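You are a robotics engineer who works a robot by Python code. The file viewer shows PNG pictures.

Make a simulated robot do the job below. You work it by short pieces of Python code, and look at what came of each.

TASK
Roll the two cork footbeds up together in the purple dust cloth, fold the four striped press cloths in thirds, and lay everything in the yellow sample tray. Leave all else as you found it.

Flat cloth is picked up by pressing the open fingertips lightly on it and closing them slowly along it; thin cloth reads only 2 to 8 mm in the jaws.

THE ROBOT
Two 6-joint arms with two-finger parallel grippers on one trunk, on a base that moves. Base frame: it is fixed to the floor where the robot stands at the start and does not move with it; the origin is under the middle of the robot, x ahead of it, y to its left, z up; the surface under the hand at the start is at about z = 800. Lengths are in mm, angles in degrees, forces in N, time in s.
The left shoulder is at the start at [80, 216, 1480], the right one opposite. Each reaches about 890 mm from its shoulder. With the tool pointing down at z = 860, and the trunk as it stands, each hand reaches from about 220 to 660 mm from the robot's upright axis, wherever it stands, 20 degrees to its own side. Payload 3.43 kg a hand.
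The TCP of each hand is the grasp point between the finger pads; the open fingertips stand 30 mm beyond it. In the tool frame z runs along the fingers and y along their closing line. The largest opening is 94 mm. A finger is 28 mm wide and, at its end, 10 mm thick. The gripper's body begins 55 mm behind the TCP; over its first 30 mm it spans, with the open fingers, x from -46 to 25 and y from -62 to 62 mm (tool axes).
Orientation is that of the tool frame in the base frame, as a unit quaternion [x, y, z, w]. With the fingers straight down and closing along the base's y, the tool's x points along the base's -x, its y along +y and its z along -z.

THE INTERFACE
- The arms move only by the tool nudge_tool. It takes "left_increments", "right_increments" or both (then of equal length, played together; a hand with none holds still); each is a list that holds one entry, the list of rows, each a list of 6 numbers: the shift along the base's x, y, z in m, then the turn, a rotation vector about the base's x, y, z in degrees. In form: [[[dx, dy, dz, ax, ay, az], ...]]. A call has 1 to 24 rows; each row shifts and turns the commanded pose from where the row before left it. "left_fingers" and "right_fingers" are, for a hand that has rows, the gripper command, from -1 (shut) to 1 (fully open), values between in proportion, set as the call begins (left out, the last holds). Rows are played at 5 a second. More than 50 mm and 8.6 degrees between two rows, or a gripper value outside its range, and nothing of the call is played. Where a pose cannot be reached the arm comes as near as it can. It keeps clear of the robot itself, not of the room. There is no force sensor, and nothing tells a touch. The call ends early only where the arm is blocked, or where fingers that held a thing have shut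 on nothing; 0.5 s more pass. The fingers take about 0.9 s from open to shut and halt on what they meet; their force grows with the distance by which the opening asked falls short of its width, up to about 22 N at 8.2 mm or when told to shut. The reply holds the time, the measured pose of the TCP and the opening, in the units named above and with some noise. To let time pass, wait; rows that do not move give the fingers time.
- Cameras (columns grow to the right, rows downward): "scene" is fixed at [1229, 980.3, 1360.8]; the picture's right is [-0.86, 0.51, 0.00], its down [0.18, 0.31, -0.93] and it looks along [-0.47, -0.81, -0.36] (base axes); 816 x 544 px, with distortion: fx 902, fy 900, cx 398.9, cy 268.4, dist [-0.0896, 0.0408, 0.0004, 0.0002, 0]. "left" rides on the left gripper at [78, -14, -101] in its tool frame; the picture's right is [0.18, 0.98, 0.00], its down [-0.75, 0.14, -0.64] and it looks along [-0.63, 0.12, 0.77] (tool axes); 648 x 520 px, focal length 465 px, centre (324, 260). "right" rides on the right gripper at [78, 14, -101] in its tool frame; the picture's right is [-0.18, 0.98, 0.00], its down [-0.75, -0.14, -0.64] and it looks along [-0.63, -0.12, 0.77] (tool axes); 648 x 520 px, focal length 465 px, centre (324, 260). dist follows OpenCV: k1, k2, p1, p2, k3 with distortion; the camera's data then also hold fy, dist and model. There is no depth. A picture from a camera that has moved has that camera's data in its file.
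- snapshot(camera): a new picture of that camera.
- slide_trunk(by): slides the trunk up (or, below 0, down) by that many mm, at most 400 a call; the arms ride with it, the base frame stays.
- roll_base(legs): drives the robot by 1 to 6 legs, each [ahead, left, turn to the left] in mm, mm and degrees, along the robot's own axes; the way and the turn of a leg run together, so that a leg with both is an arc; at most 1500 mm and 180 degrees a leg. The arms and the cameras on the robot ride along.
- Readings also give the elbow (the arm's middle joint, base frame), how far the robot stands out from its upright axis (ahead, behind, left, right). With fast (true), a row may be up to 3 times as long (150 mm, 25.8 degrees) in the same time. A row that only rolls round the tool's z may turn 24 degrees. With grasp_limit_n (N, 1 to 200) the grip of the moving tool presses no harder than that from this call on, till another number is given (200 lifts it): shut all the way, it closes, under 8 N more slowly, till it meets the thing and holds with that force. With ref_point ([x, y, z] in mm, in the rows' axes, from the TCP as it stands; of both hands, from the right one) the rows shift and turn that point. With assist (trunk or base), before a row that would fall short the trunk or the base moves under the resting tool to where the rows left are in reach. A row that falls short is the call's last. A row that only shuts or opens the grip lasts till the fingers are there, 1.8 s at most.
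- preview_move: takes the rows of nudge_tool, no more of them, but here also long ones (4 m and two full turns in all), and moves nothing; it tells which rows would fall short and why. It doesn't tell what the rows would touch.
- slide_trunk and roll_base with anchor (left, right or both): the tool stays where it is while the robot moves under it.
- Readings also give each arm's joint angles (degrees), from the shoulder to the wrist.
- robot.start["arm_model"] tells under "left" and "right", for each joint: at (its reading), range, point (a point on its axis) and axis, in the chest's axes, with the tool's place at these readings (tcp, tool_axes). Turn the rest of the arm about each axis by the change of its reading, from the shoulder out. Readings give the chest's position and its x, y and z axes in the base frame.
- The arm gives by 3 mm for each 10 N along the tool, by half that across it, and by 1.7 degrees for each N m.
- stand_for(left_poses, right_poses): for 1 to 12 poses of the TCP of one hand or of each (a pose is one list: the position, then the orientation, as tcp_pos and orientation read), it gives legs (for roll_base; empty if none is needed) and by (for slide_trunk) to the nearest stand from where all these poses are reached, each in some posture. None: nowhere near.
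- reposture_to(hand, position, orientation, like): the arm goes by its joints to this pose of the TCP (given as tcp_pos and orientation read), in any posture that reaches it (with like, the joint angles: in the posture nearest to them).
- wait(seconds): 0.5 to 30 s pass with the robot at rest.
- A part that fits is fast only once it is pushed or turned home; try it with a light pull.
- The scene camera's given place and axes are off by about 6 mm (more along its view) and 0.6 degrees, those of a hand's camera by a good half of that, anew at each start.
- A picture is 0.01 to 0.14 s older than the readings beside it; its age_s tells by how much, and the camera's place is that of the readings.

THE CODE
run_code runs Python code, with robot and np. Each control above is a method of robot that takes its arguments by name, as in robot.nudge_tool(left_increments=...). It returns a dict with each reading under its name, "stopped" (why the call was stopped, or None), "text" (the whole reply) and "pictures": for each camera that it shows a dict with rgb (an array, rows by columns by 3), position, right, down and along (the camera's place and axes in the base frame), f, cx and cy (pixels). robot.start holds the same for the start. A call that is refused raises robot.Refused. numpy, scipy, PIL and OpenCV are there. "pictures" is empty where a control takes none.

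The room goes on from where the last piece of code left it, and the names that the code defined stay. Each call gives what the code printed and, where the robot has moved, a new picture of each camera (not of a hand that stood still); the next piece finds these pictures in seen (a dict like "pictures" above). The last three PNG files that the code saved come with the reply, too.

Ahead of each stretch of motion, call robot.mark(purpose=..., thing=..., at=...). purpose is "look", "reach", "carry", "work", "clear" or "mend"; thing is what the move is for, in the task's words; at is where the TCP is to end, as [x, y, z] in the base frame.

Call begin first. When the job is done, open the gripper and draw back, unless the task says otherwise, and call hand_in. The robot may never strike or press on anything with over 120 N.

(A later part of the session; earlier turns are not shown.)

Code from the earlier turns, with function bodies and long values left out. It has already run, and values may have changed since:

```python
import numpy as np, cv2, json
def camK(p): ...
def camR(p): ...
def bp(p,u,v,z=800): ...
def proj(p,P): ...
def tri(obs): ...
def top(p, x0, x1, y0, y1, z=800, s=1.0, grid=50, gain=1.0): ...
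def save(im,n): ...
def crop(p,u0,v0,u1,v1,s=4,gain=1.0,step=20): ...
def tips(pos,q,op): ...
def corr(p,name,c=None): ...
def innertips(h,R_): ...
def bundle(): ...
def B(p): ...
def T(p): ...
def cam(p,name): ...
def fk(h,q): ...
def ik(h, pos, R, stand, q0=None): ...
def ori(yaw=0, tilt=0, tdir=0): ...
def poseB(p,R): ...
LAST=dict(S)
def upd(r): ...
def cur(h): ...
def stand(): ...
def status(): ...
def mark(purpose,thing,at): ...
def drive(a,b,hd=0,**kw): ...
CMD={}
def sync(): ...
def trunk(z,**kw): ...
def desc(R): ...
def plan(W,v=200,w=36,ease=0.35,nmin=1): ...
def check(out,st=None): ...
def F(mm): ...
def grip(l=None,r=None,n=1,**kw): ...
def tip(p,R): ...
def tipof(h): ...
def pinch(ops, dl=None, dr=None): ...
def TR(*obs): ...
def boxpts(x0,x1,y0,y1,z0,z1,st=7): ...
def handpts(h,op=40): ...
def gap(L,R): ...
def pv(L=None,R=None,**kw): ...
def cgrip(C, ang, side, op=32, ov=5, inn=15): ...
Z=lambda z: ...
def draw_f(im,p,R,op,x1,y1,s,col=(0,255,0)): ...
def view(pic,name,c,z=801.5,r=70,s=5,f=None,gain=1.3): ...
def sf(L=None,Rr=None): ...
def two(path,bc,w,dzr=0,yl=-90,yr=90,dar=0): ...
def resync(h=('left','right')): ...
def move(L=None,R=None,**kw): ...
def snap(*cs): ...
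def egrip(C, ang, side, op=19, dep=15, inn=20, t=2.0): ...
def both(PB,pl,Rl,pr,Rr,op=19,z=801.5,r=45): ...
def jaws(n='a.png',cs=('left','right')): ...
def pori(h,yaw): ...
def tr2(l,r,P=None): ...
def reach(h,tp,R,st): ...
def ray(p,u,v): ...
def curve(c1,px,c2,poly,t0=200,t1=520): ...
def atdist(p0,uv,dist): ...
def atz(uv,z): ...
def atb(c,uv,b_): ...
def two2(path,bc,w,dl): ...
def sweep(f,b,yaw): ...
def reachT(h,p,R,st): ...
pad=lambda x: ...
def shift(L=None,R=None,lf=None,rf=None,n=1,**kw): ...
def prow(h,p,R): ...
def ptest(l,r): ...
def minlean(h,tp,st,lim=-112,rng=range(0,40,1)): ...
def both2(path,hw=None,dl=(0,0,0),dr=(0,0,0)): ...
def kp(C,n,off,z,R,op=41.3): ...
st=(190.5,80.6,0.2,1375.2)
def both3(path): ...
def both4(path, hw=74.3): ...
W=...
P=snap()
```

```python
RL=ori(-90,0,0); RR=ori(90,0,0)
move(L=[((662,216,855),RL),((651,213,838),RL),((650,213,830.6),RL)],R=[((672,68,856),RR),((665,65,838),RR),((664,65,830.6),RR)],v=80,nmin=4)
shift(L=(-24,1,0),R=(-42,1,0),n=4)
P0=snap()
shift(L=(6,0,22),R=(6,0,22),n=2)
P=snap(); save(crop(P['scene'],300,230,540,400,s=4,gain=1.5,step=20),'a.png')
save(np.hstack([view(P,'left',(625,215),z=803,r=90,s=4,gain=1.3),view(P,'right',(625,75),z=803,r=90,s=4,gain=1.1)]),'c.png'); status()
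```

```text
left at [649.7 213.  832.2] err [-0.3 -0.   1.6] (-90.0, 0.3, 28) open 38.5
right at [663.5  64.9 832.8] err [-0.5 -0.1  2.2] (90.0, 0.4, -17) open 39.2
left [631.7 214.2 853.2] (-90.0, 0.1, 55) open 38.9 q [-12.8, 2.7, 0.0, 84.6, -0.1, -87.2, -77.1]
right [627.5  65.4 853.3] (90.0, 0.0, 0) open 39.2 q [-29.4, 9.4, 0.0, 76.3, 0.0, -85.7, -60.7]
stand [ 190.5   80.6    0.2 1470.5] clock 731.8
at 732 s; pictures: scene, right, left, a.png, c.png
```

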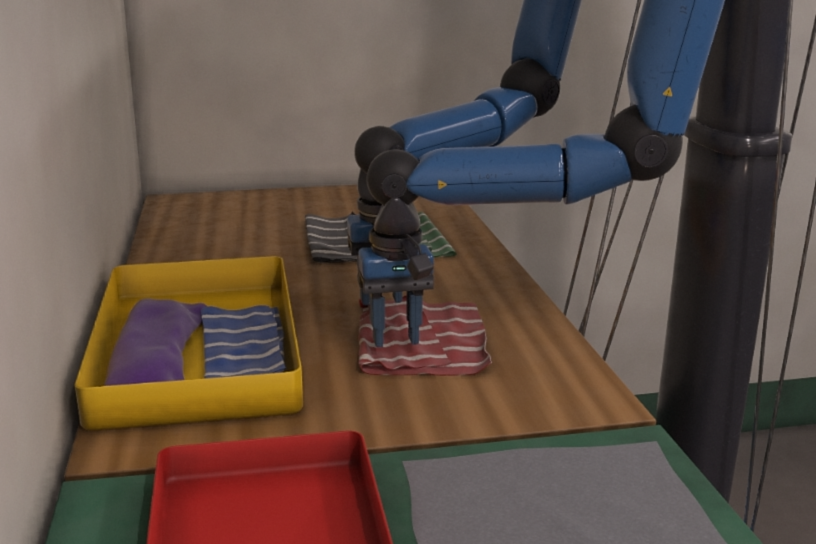

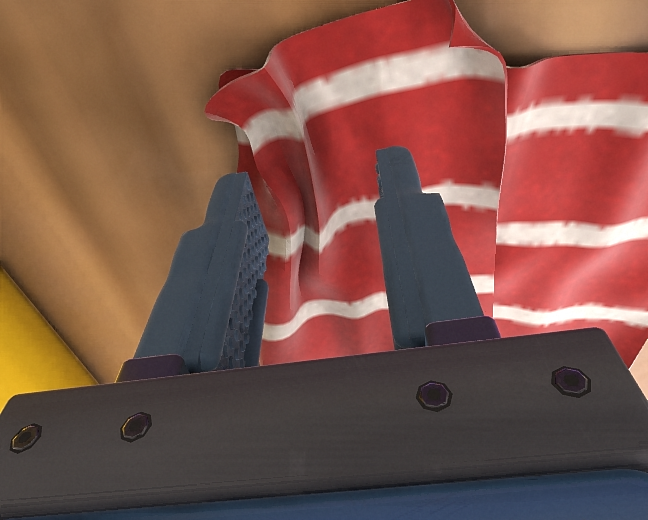

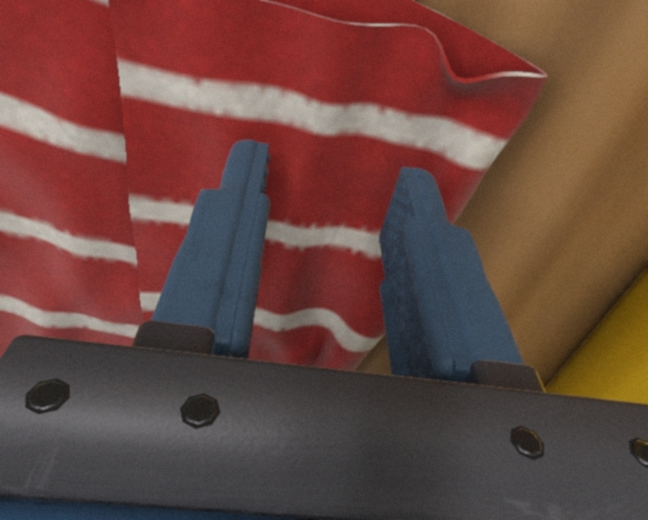

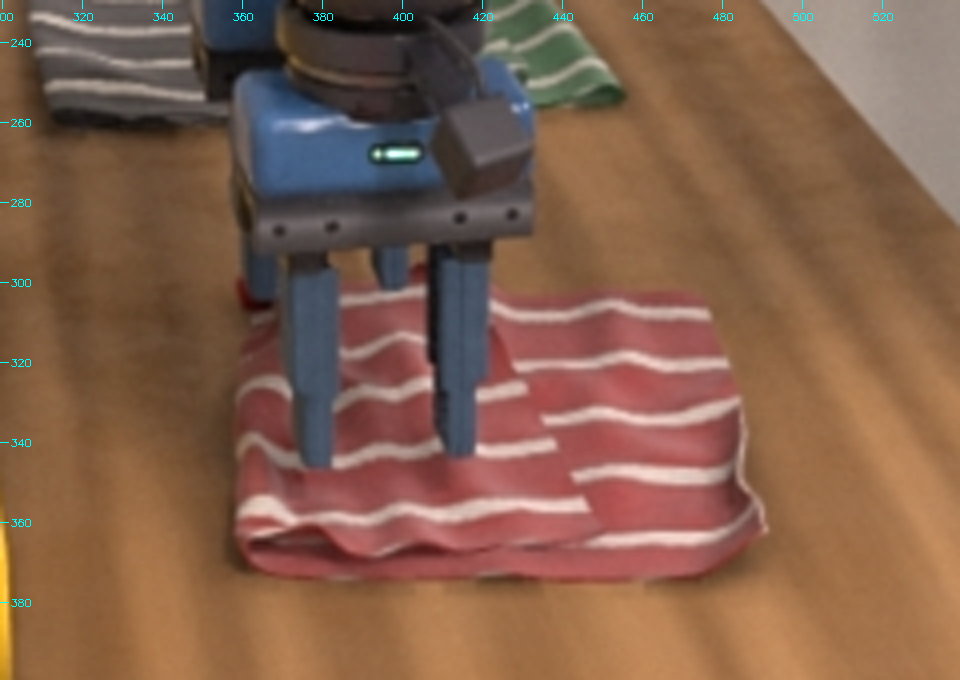

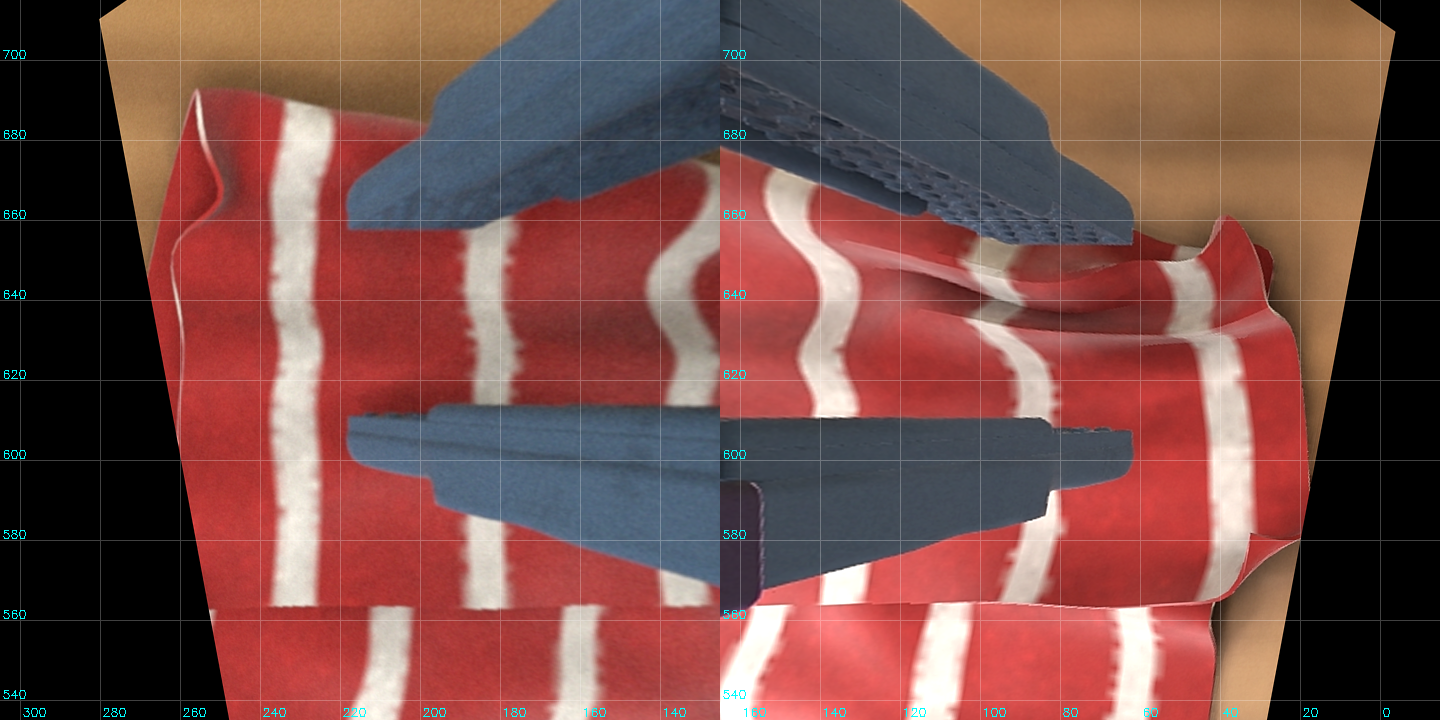

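```python
move(L=[((655,211,850),RL),((661,210,838),RL),((661,210,830.4),RL)],R=[((633,65,850),RR),((634,65,838),RR),((634,65,830.6),RR)],lf=F(38),rf=F(42),v=60,nmin=4)
shift(R=(-6,0,0),rf=F(54),n=2); shift(R=(-6,0,0),rf=F(66),n=2)
P=snap(); save(crop(P['scene'],300,230,540,400,s=4,gain=1.5,step=20),'a.png')
save(np.hstack([view(P,'left',(625,215),z=803,r=90,s=4,gain=1.3),view(P,'right',(615,75),z=803,r=90,s=4,gain=1.1)]),'c.png'); status(); print(cur('right')[0]-CMD['right'][0])
```

```text
left at [660.9 210.2 832. ] err [-0.1  0.2  1.6] (-90.0, 0.3, -9) open 37.8
right at [633.7  64.7 832. ] err [-0.3 -0.3  1.4] (90.0, 0.1, 145) open 42.5
left [660.8 210.2 832. ] (-90.0, 0.3, -9) open 37.8 q [-12.4, 8.4, 0.0, 73.7, -0.1, -81.8, -77.6]
right [622.2  65.3 832. ] (90.0, 0.1, 145) open 65.9 q [-29.7, 9.6, 0.0, 72.1, 0.1, -81.8, -60.4]
stand [ 190.1   80.5    0.2 1470.6] clock 735.4
[0.15863863 0.30978774 1.4       ]
at 736 s; pictures: scene, right, left, a.png, c.png
```

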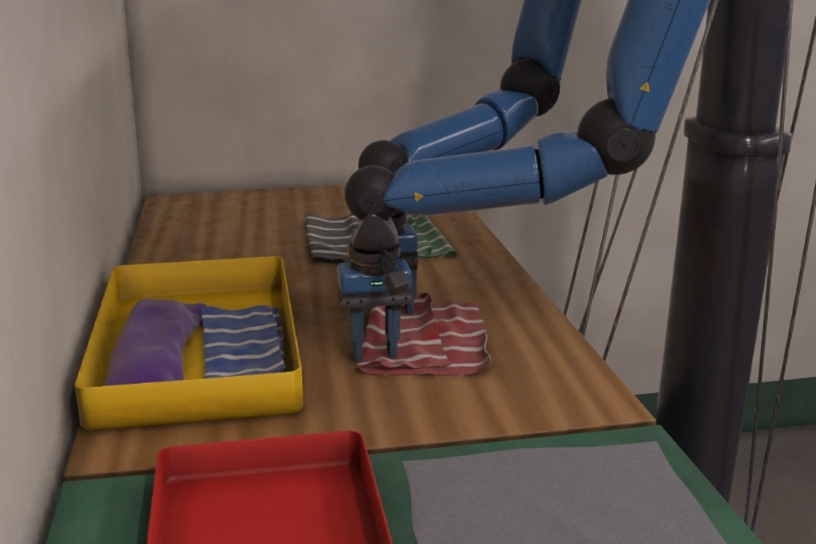

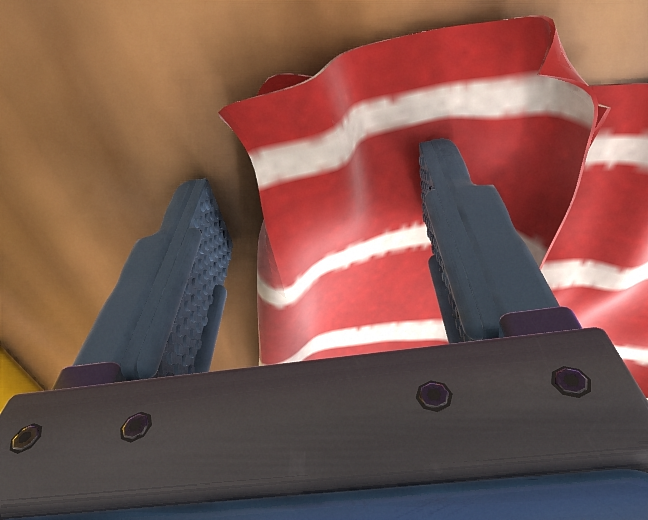

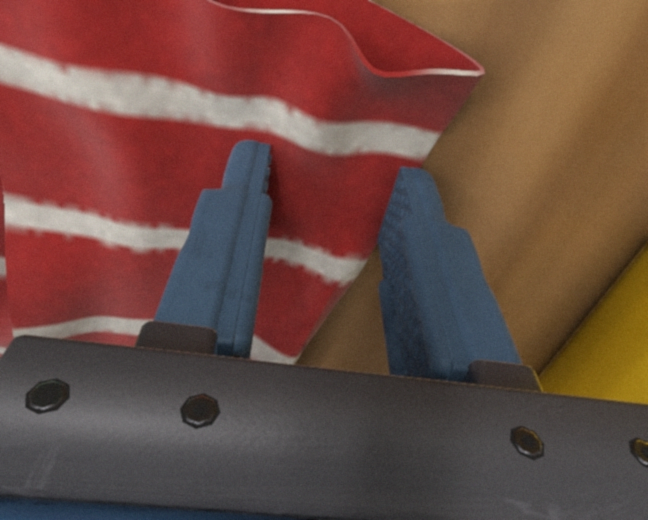

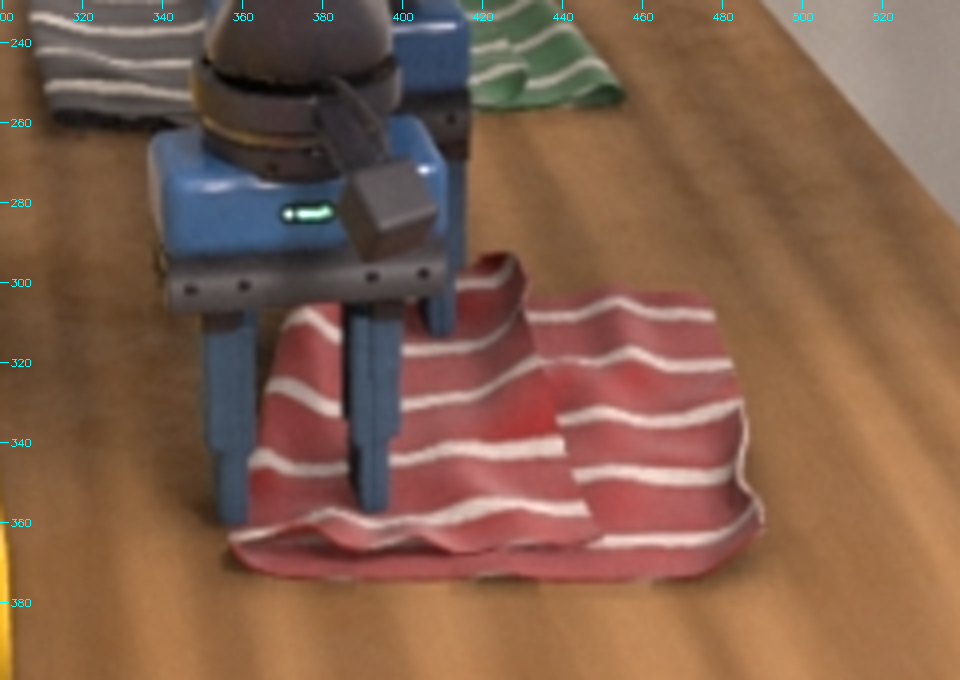

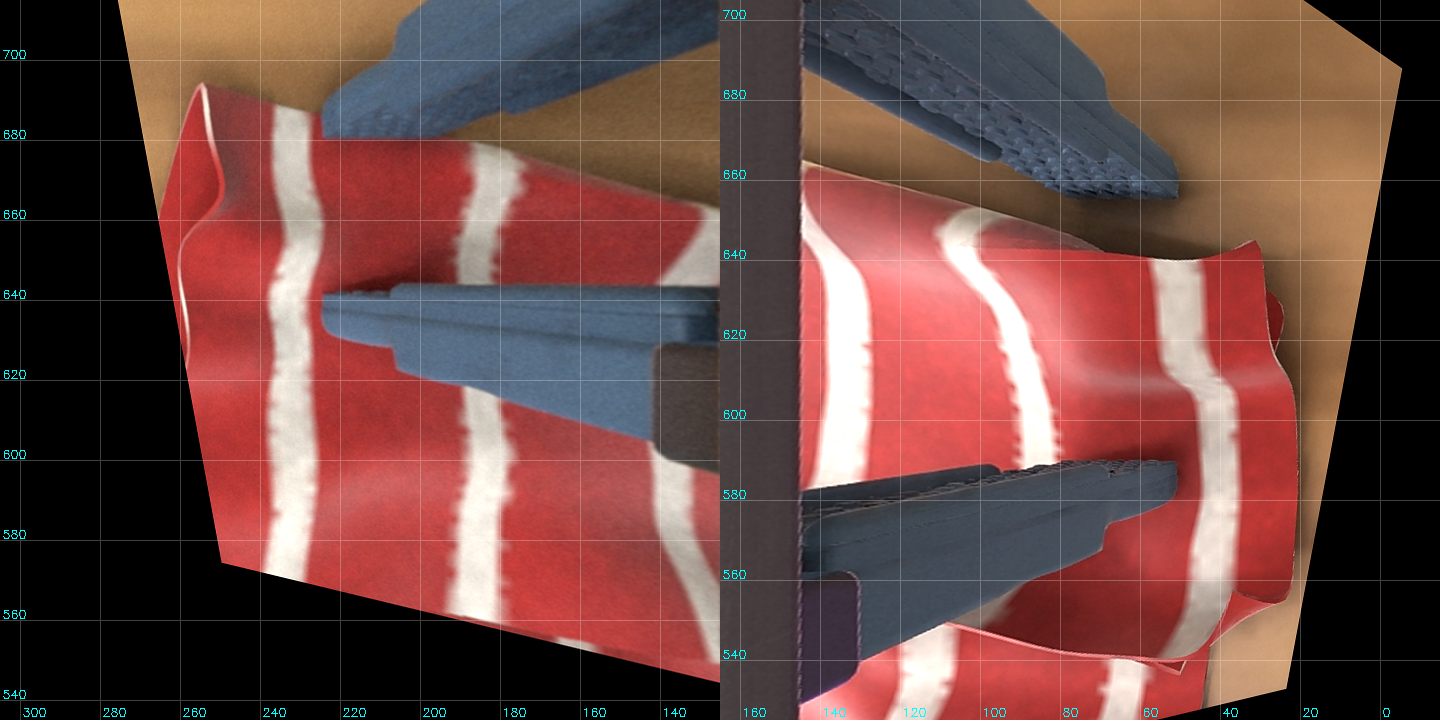

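```python
RR=ori(84,1,0); nR=np.array([np.cos(np.radians(-6)),np.sin(np.radians(-6)),0])
move(R=[((624,65,850),ori(88,0,0)),((630,66,856),RR),((629,66,840),RR),((628,66,831),RR)],rf=F(44),v=60,nmin=5)
P0=snap()
for (ol0,ol),(or0,orr) in zip(((38,30),(30,22),(22,14)),((44,34),(34,24),(24,14))):
    shift(L=(-(ol0-ol)/2,0,0),R=-nR*(or0-orr)/2,lf=F(ol),rf=F(orr),n=2); print(LAST['left_opening'],LAST['right_opening'])
P=snap(); save(np.hstack([view(P0,'right',(615,75),z=803,r=70,s=5,gain=1.1),view(P,'right',(615,75),z=803,r=70,s=5,gain=1.1)]),'c.png')
save(np.hstack([np.clip(P['left']['rgb']*1.4,0,255).astype(np.uint8),P['right']['rgb']]),'b.png'); status()
```

```text
right at [627.6  65.8 832.5] err [-0.4 -0.2  1.5] (84.1, 0.9, -8) open 43.9
28.1 33.8
21.2 23.8
12.2 13.7
left [648.8 210.  832.1] (-90.0, 0.2, 10) open 12.2 q [-12.8, 6.4, 0.0, 76.3, -0.1, -82.4, -77.1]
right [612.8  67.1 832.3] (84.0, 0.9, -8) open 13.7 q [-30.9, 7.8, 0.0, 74.5, -0.6, -81.6, -53.1]
stand [ 190.3   80.5    0.2 1470.5] clock 740.0
at 740 s; pictures: scene, right, left, c.png, b.png
```

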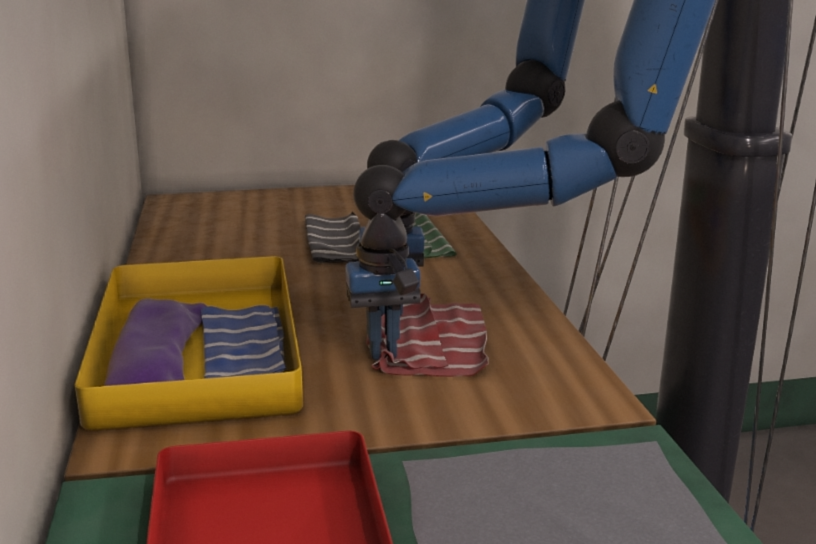

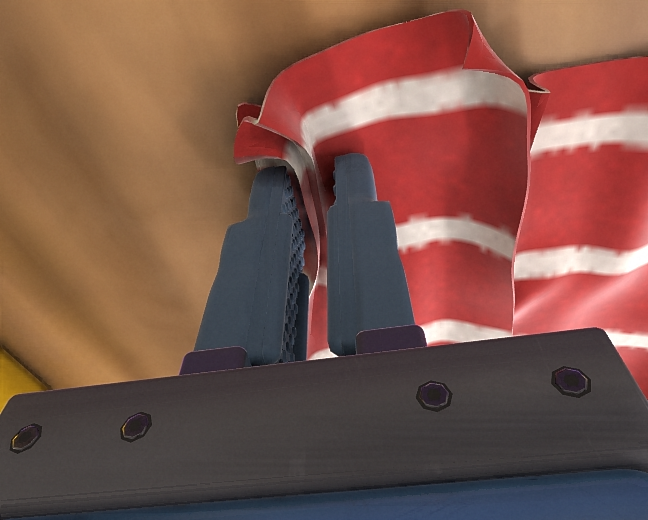

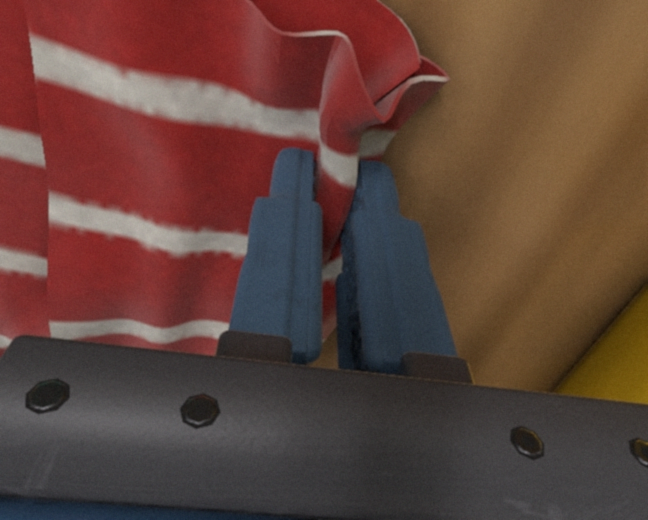

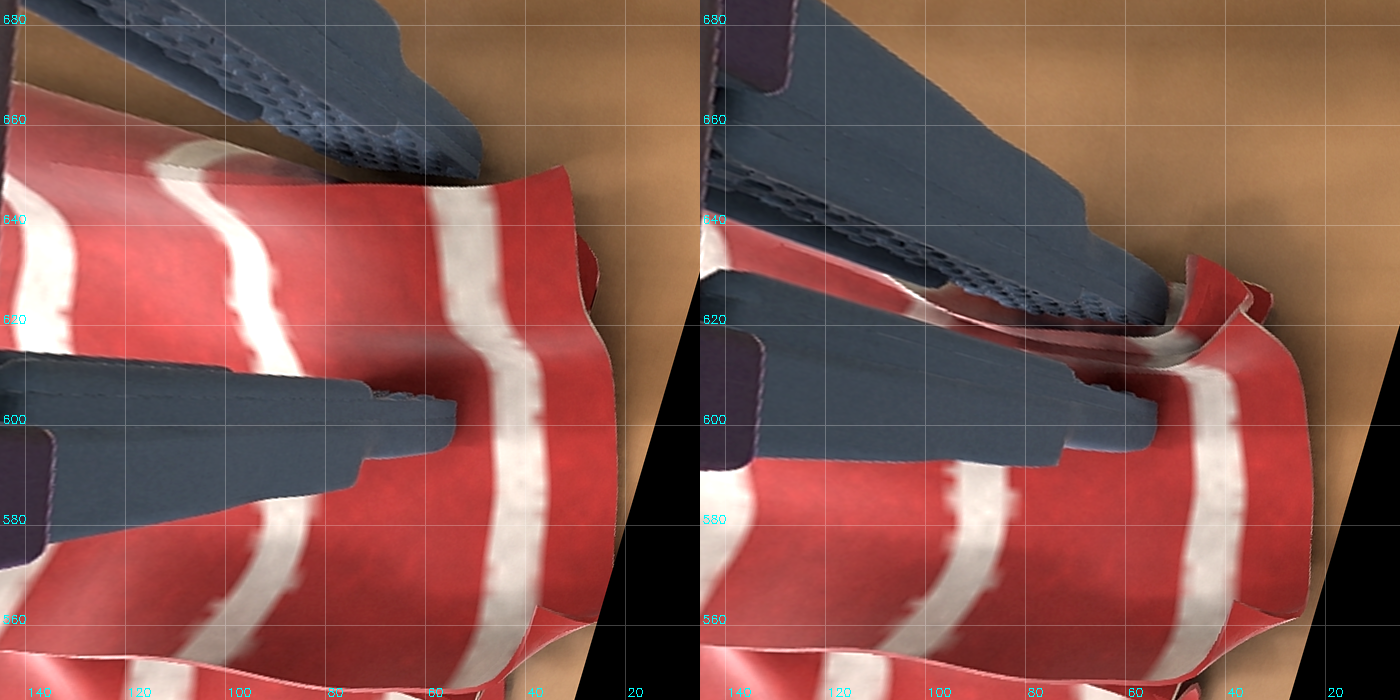

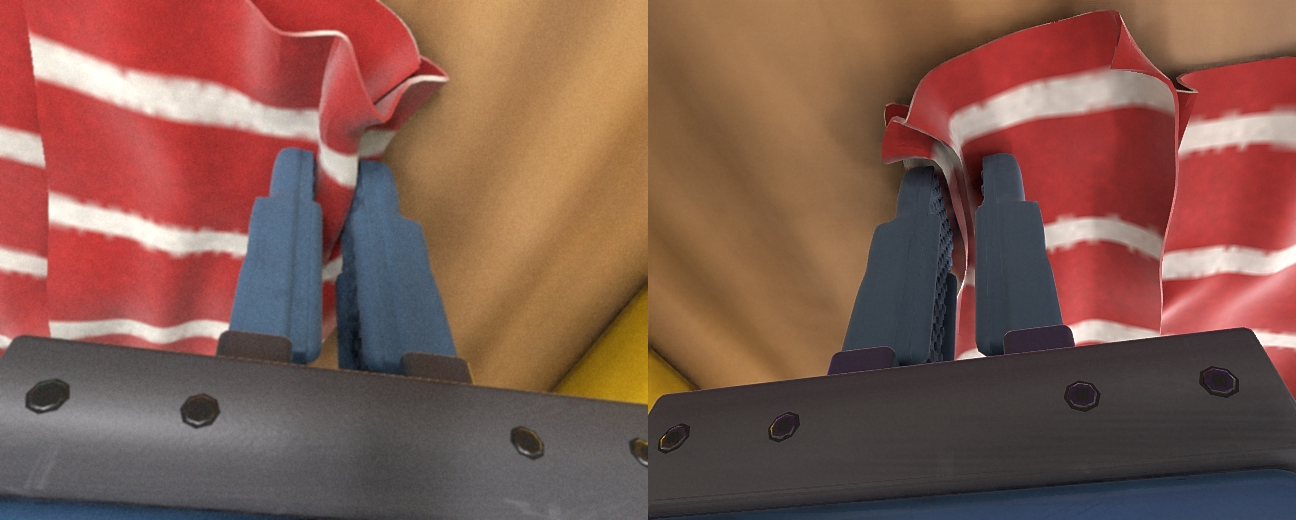

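```python
shift(L=(-6,0,0),R=-nR*6,lf=-1,rf=-1,n=3); grip(l=-1,r=-1,n=2)
mark('carry','red press cloth',(808,150,850))
pl,_=cur('left'); pr,_=cur('right'); print(np.linalg.norm(pl-pr))
Lp=[tip(np.array([640,211,825]),ori(-90,0,0)),tip(np.array([628,216,880]),ori(-90,2,0)),tip(np.array([635,221,960]),ori(-90,8,0)),tip(np.array([670,223,1040]),ori(-90,17,0))]
Rp=[tip(np.array([608,67,825]),ori(85,0,0)),tip(np.array([612,71,880]),ori(88,2,0)),tip(np.array([632,75,960]),ori(90,8,0)),tip(np.array([670,77,1040]),ori(90,17,0))]
pv(L=Lp,R=Rp,v=150); move(L=Lp,R=Rp,v=150); status()
P=snap(); save(crop(P['scene'],280,140,480,370,s=4,gain=1.5,step=20),'a.png')
save(crop(P['right'],300,0,500,360,s=3,gain=1.3),'b.png')
save(crop(P['left'],140,0,340,360,s=3,gain=1.7),'c.png')
```

```text
open 5.0 2.9
146.28000546896357
rows 11 gaps [40, 41, 42, 43, 43, 44, 45, 46, 46, 46, 46, 46] 46
min b {'left': 160, 'right': -35}
every row is in reach
left at [ 660.6  223.6 1069.7] err [-0.6  0.6  1. ] (-90.0, 17.1, 0) open 4.3
right at [ 660.5   76.5 1069.1] err [-0.7 -0.5  0.4] (90.1, 16.8, 0) open 2.9
left [ 660.6  223.6 1069.7] (-90.0, 17.1, 0) open 4.3 q [-12.3, 3.3, 0.0, 122.3, -3.7, -108.8, -79.4]
right [ 660.5   76.5 1069.1] (90.1, 16.8, 0) open 2.9 q [-32.7, 11.3, 0.0, 111.8, -9.6, -108.8, -61.7]
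stand [ 190.2   80.6    0.2 1470.6] clock 744.4
at 745 s; pictures: scene, right, left, a.png, b.png, c.png
```

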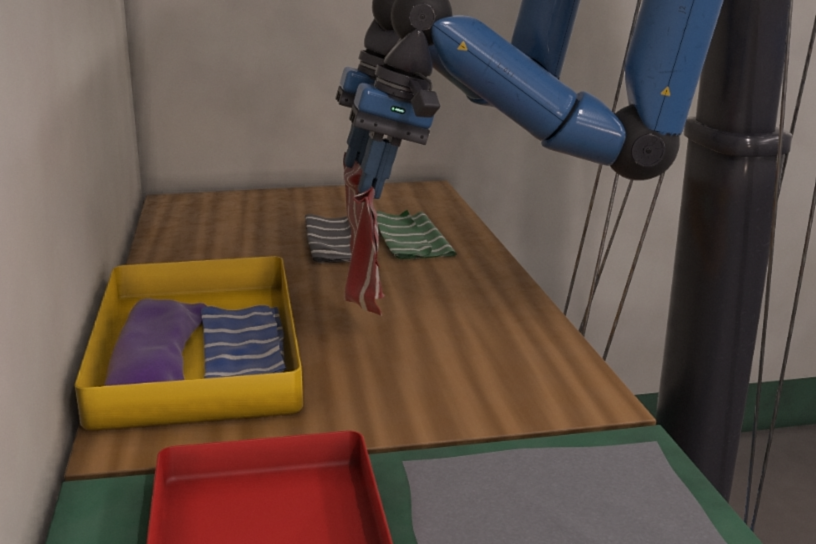

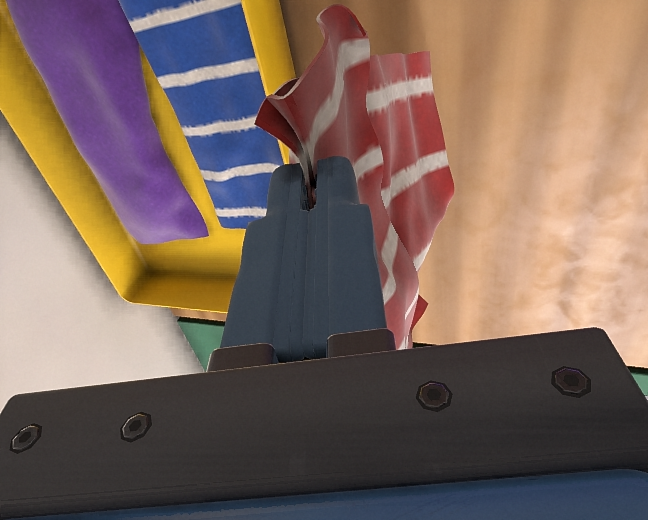

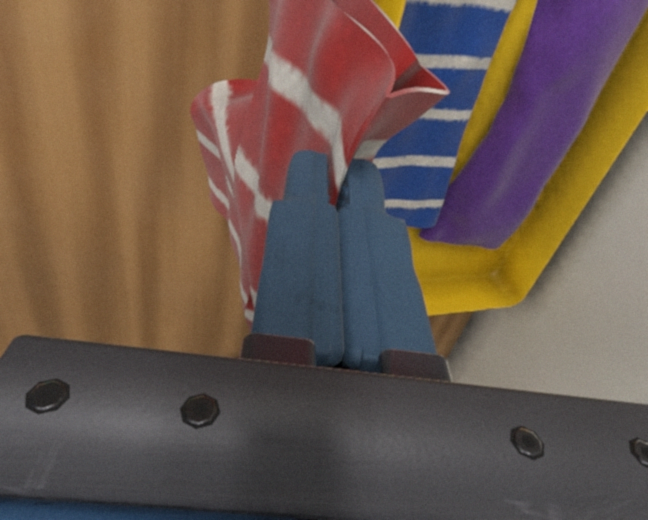

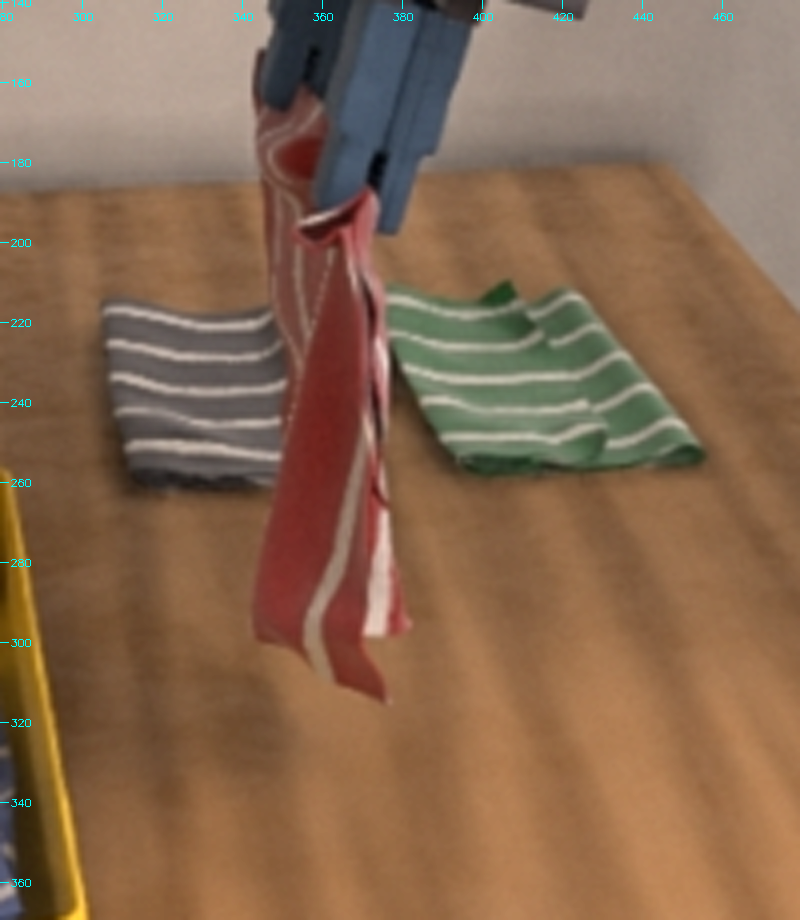

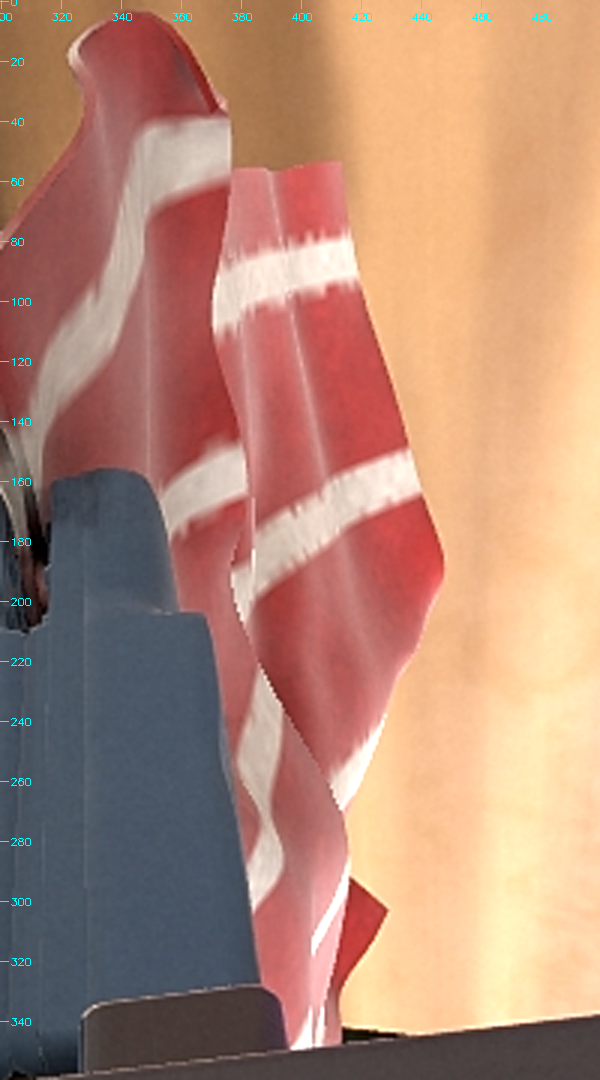

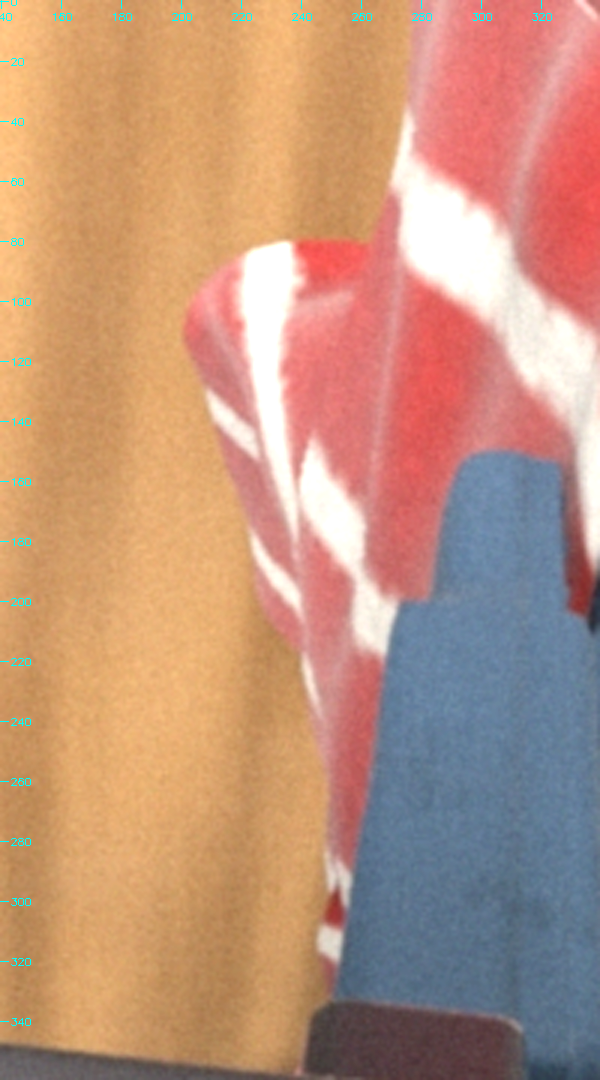

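```python
mark('mend','red press cloth',(660,150,835))
W=both4([(620,150,1030,17,-15,0),(540,150,1005,17,-28,0),(500,150,985,17,-28,0)],hw=72)
pv(**W,v=150); move(**W,v=150); status()
P=snap(); save(crop(P['scene'],400,180,600,400,s=4,gain=1.5,step=20),'a.png')
```

```text
rows 9 gaps [46, 45, 44, 44, 44, 44, 44, 44, 44, 44] 44
min b {'left': 172, 'right': -25}
every row is in reach
left at [490.5 222.8 986.4] err [-0.7  0.8  0.7] (-90.0, 17.2, 0) open 4.3
right at [ 490.3   77.8 1014.3] err [-0.9 -0.2  0.6] (90.1, 16.8, 0) open 2.9
left [490.5 222.8 986.4] (-90.0, 17.2, 0) open 4.3 q [-24.5, -28.6, 0.0, 133.8, -6.9, -89.4, -66.3]
right [ 490.3   77.8 1014.3] (90.1, 16.8, 0) open 2.9 q [-53.1, -11.4, 0.0, 126.8, -13.9, -104.8, -42.0]
stand [ 190.4   80.7    0.2 1470.6] clock 748.0
at 748 s; pictures: scene, right, left, a.png
```

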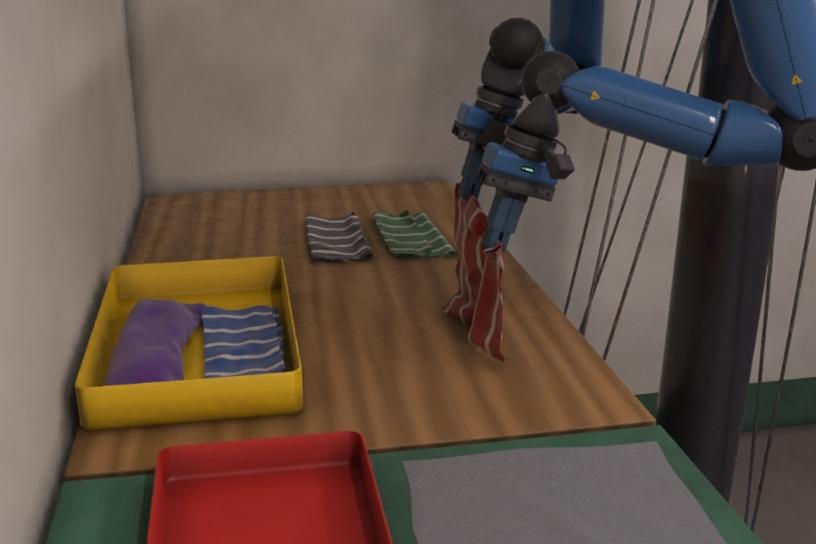

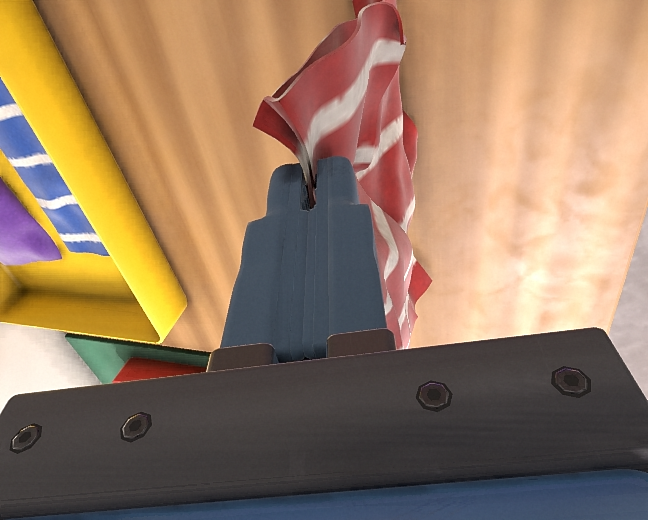

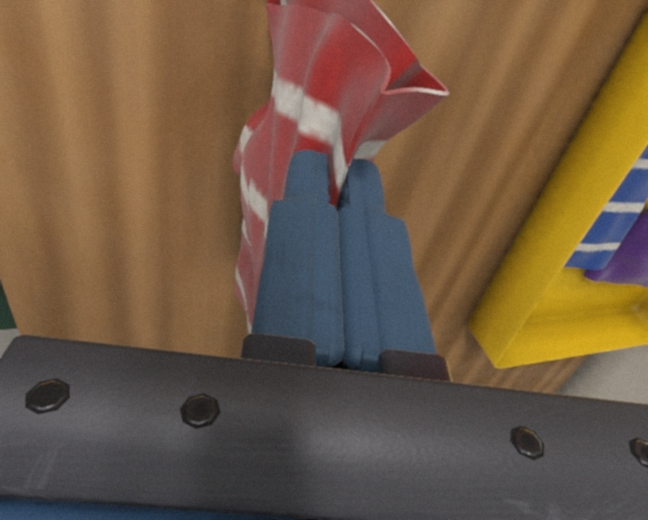

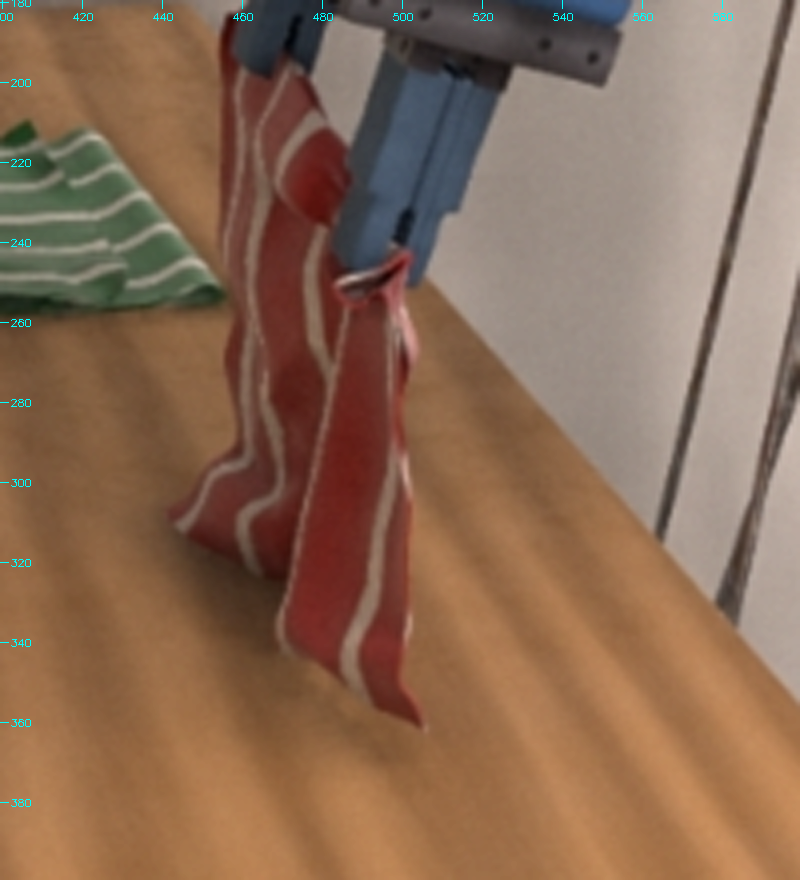

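```python
W=both4([(490,150,1020,17,-55,0),(490,150,1014,17,-55,0)],hw=67.5)
pv(**W,v=80); move(**W,v=80)
P=snap(); a=crop(P['scene'],400,180,600,400,s=3,gain=1.5,step=20)
W=both4([(505,150,995,15,-55,0),(570,150,935,10,-55,0),(640,150,875,4,-45,-15),(690,150,832,1,-18,-40),(716,150,810,0,-2,-55)],hw=67.5)
pv(**W,v=110); move(**W,v=110); status()
P=snap(); save(np.hstack([a,crop(P['scene'],300,180,560,400,s=3,gain=1.5,step=20)]),'a.png')
save(top(cam(P['scene'],'scene'),440,780,-30,330,z=802,s=2.5,grid=50,gain=1.3),'c.png')
```

```text
rows 5 gaps [44, 42, 38, 36, 35, 35] 35
min b {'left': 167, 'right': -24}
every row is in reach
left at [480.6 217.4 988.4] err [-0.7 -0.1  0.7] (-90.1, 17.1, -1) open 4.3
right at [ 481.    82.8 1043. ] err [-0.2  0.3  0.3] (90.1, 16.8, 0) open 2.9
rows 16 gaps [35, 35, 35, 36, 36, 36, 36, 36, 35, 35, 35, 35, 35, 35, 35, 35, 35] 35
min b {'left': 167, 'right': -19}
every row is in reach
left at [660.3 217.5 838.8] err [-0.7  0.   0.8] (-90.0, 0.6, 10) open 4.7
right at [715.2  82.9 840.3] err [-0.8  0.4  0.3] (90.2, 0.1, 145) open 2.9
left [660.3 217.5 838.8] (-90.0, 0.6, 10) open 4.7 q [-11.4, 7.5, 0.0, 76.0, -0.2, -83.0, -78.5]
right [715.2  82.9 840.3] (90.2, 0.1, 145) open 2.9 q [-26.1, 27.4, 0.0, 47.1, 0.1, -74.5, -64.2]
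stand [ 190.3   80.5    0.2 1470.6] clock 754.6
at 755 s; pictures: scene, right, left, a.png, c.png
```

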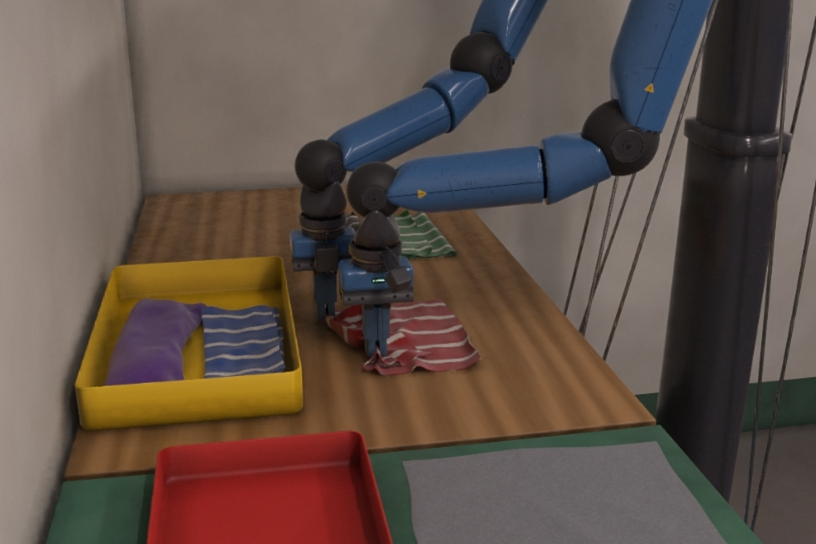

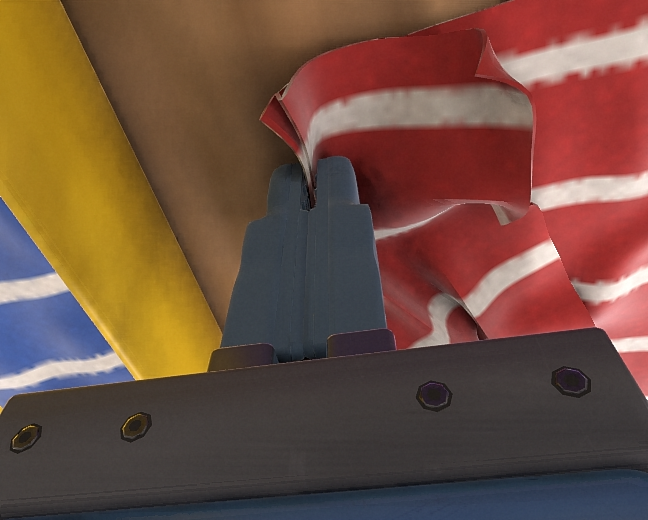

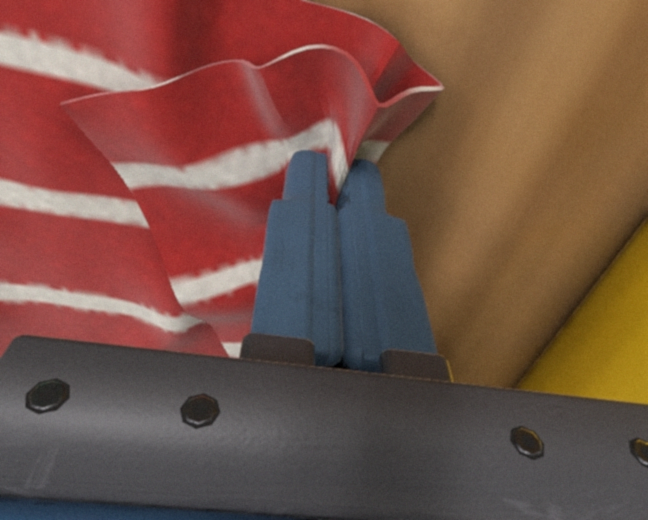

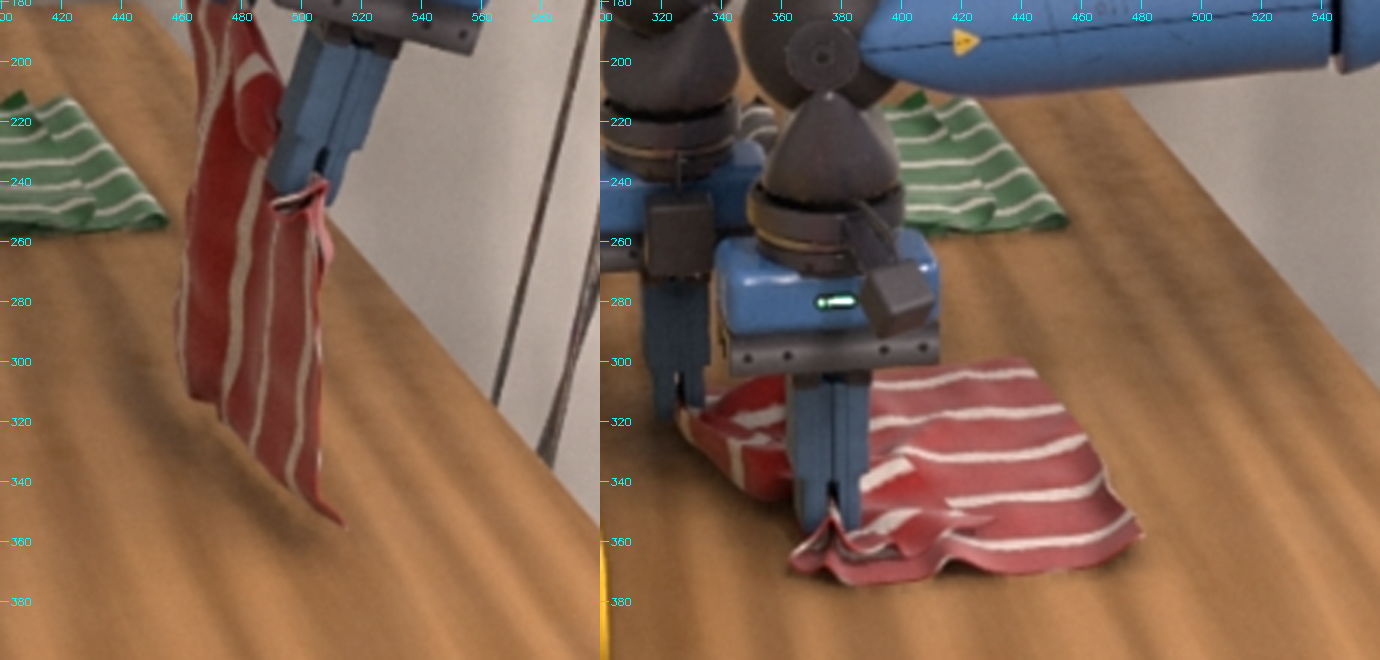

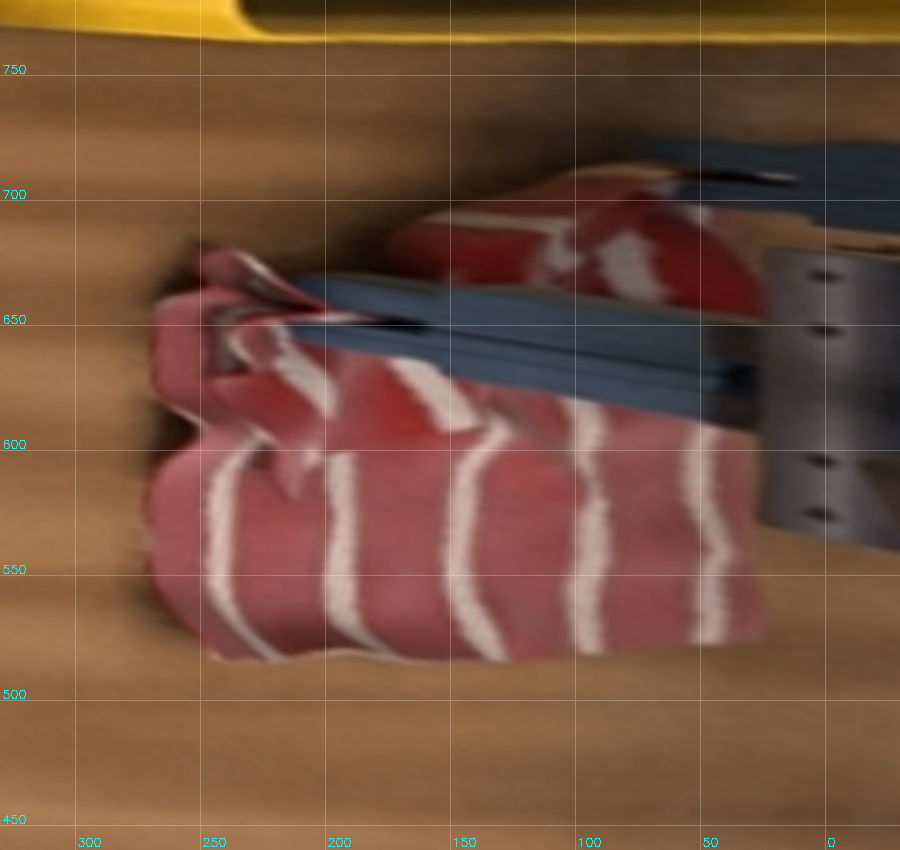

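```python
shift(L=(9,0,0),R=(5,0,0),lf=F(30),rf=F(30),n=3)
RL=ori(-90,0,0); RR=ori(90,0,0)
move(L=[((668,217,862),RL),((650,218,885),RL),((592,220,890),RL)],R=[((720,83,865),RR),((700,80,888),RR),((620,72,890),RR)],v=130,nmin=4)
P=snap(); save(crop(P['scene'],300,230,540,400,s=4,gain=1.5,step=20),'a.png')
save(np.hstack([view(P,'left',(600,200),z=802,r=100,s=3.6,gain=1.3),view(P,'right',(610,90),z=802,r=100,s=3.6,gain=1.1)]),'c.png'); status()
```

```text
left at [590.9 220.3 890. ] err [-1.1  0.3 -0. ] (-90.0, 0.1, 55) open 29.5
right at [619.9  71.8 890.2] err [-0.1 -0.2  0.2] (90.2, 0.4, -107) open 29.9
left [590.9 220.3 890. ] (-90.0, 0.1, 55) open 29.5 q [-13.4, -4.4, 0.0, 99.1, -0.2, -94.6, -76.6]
right [619.9  71.8 890.2] (90.2, 0.4, -107) open 29.9 q [-30.8, 8.2, 0.0, 84.5, -0.3, -93.0, -59.4]
stand [ 190.9   80.6    0.2 1470.6] clock 757.7
at 758 s; pictures: scene, right, left, a.png, c.png
```

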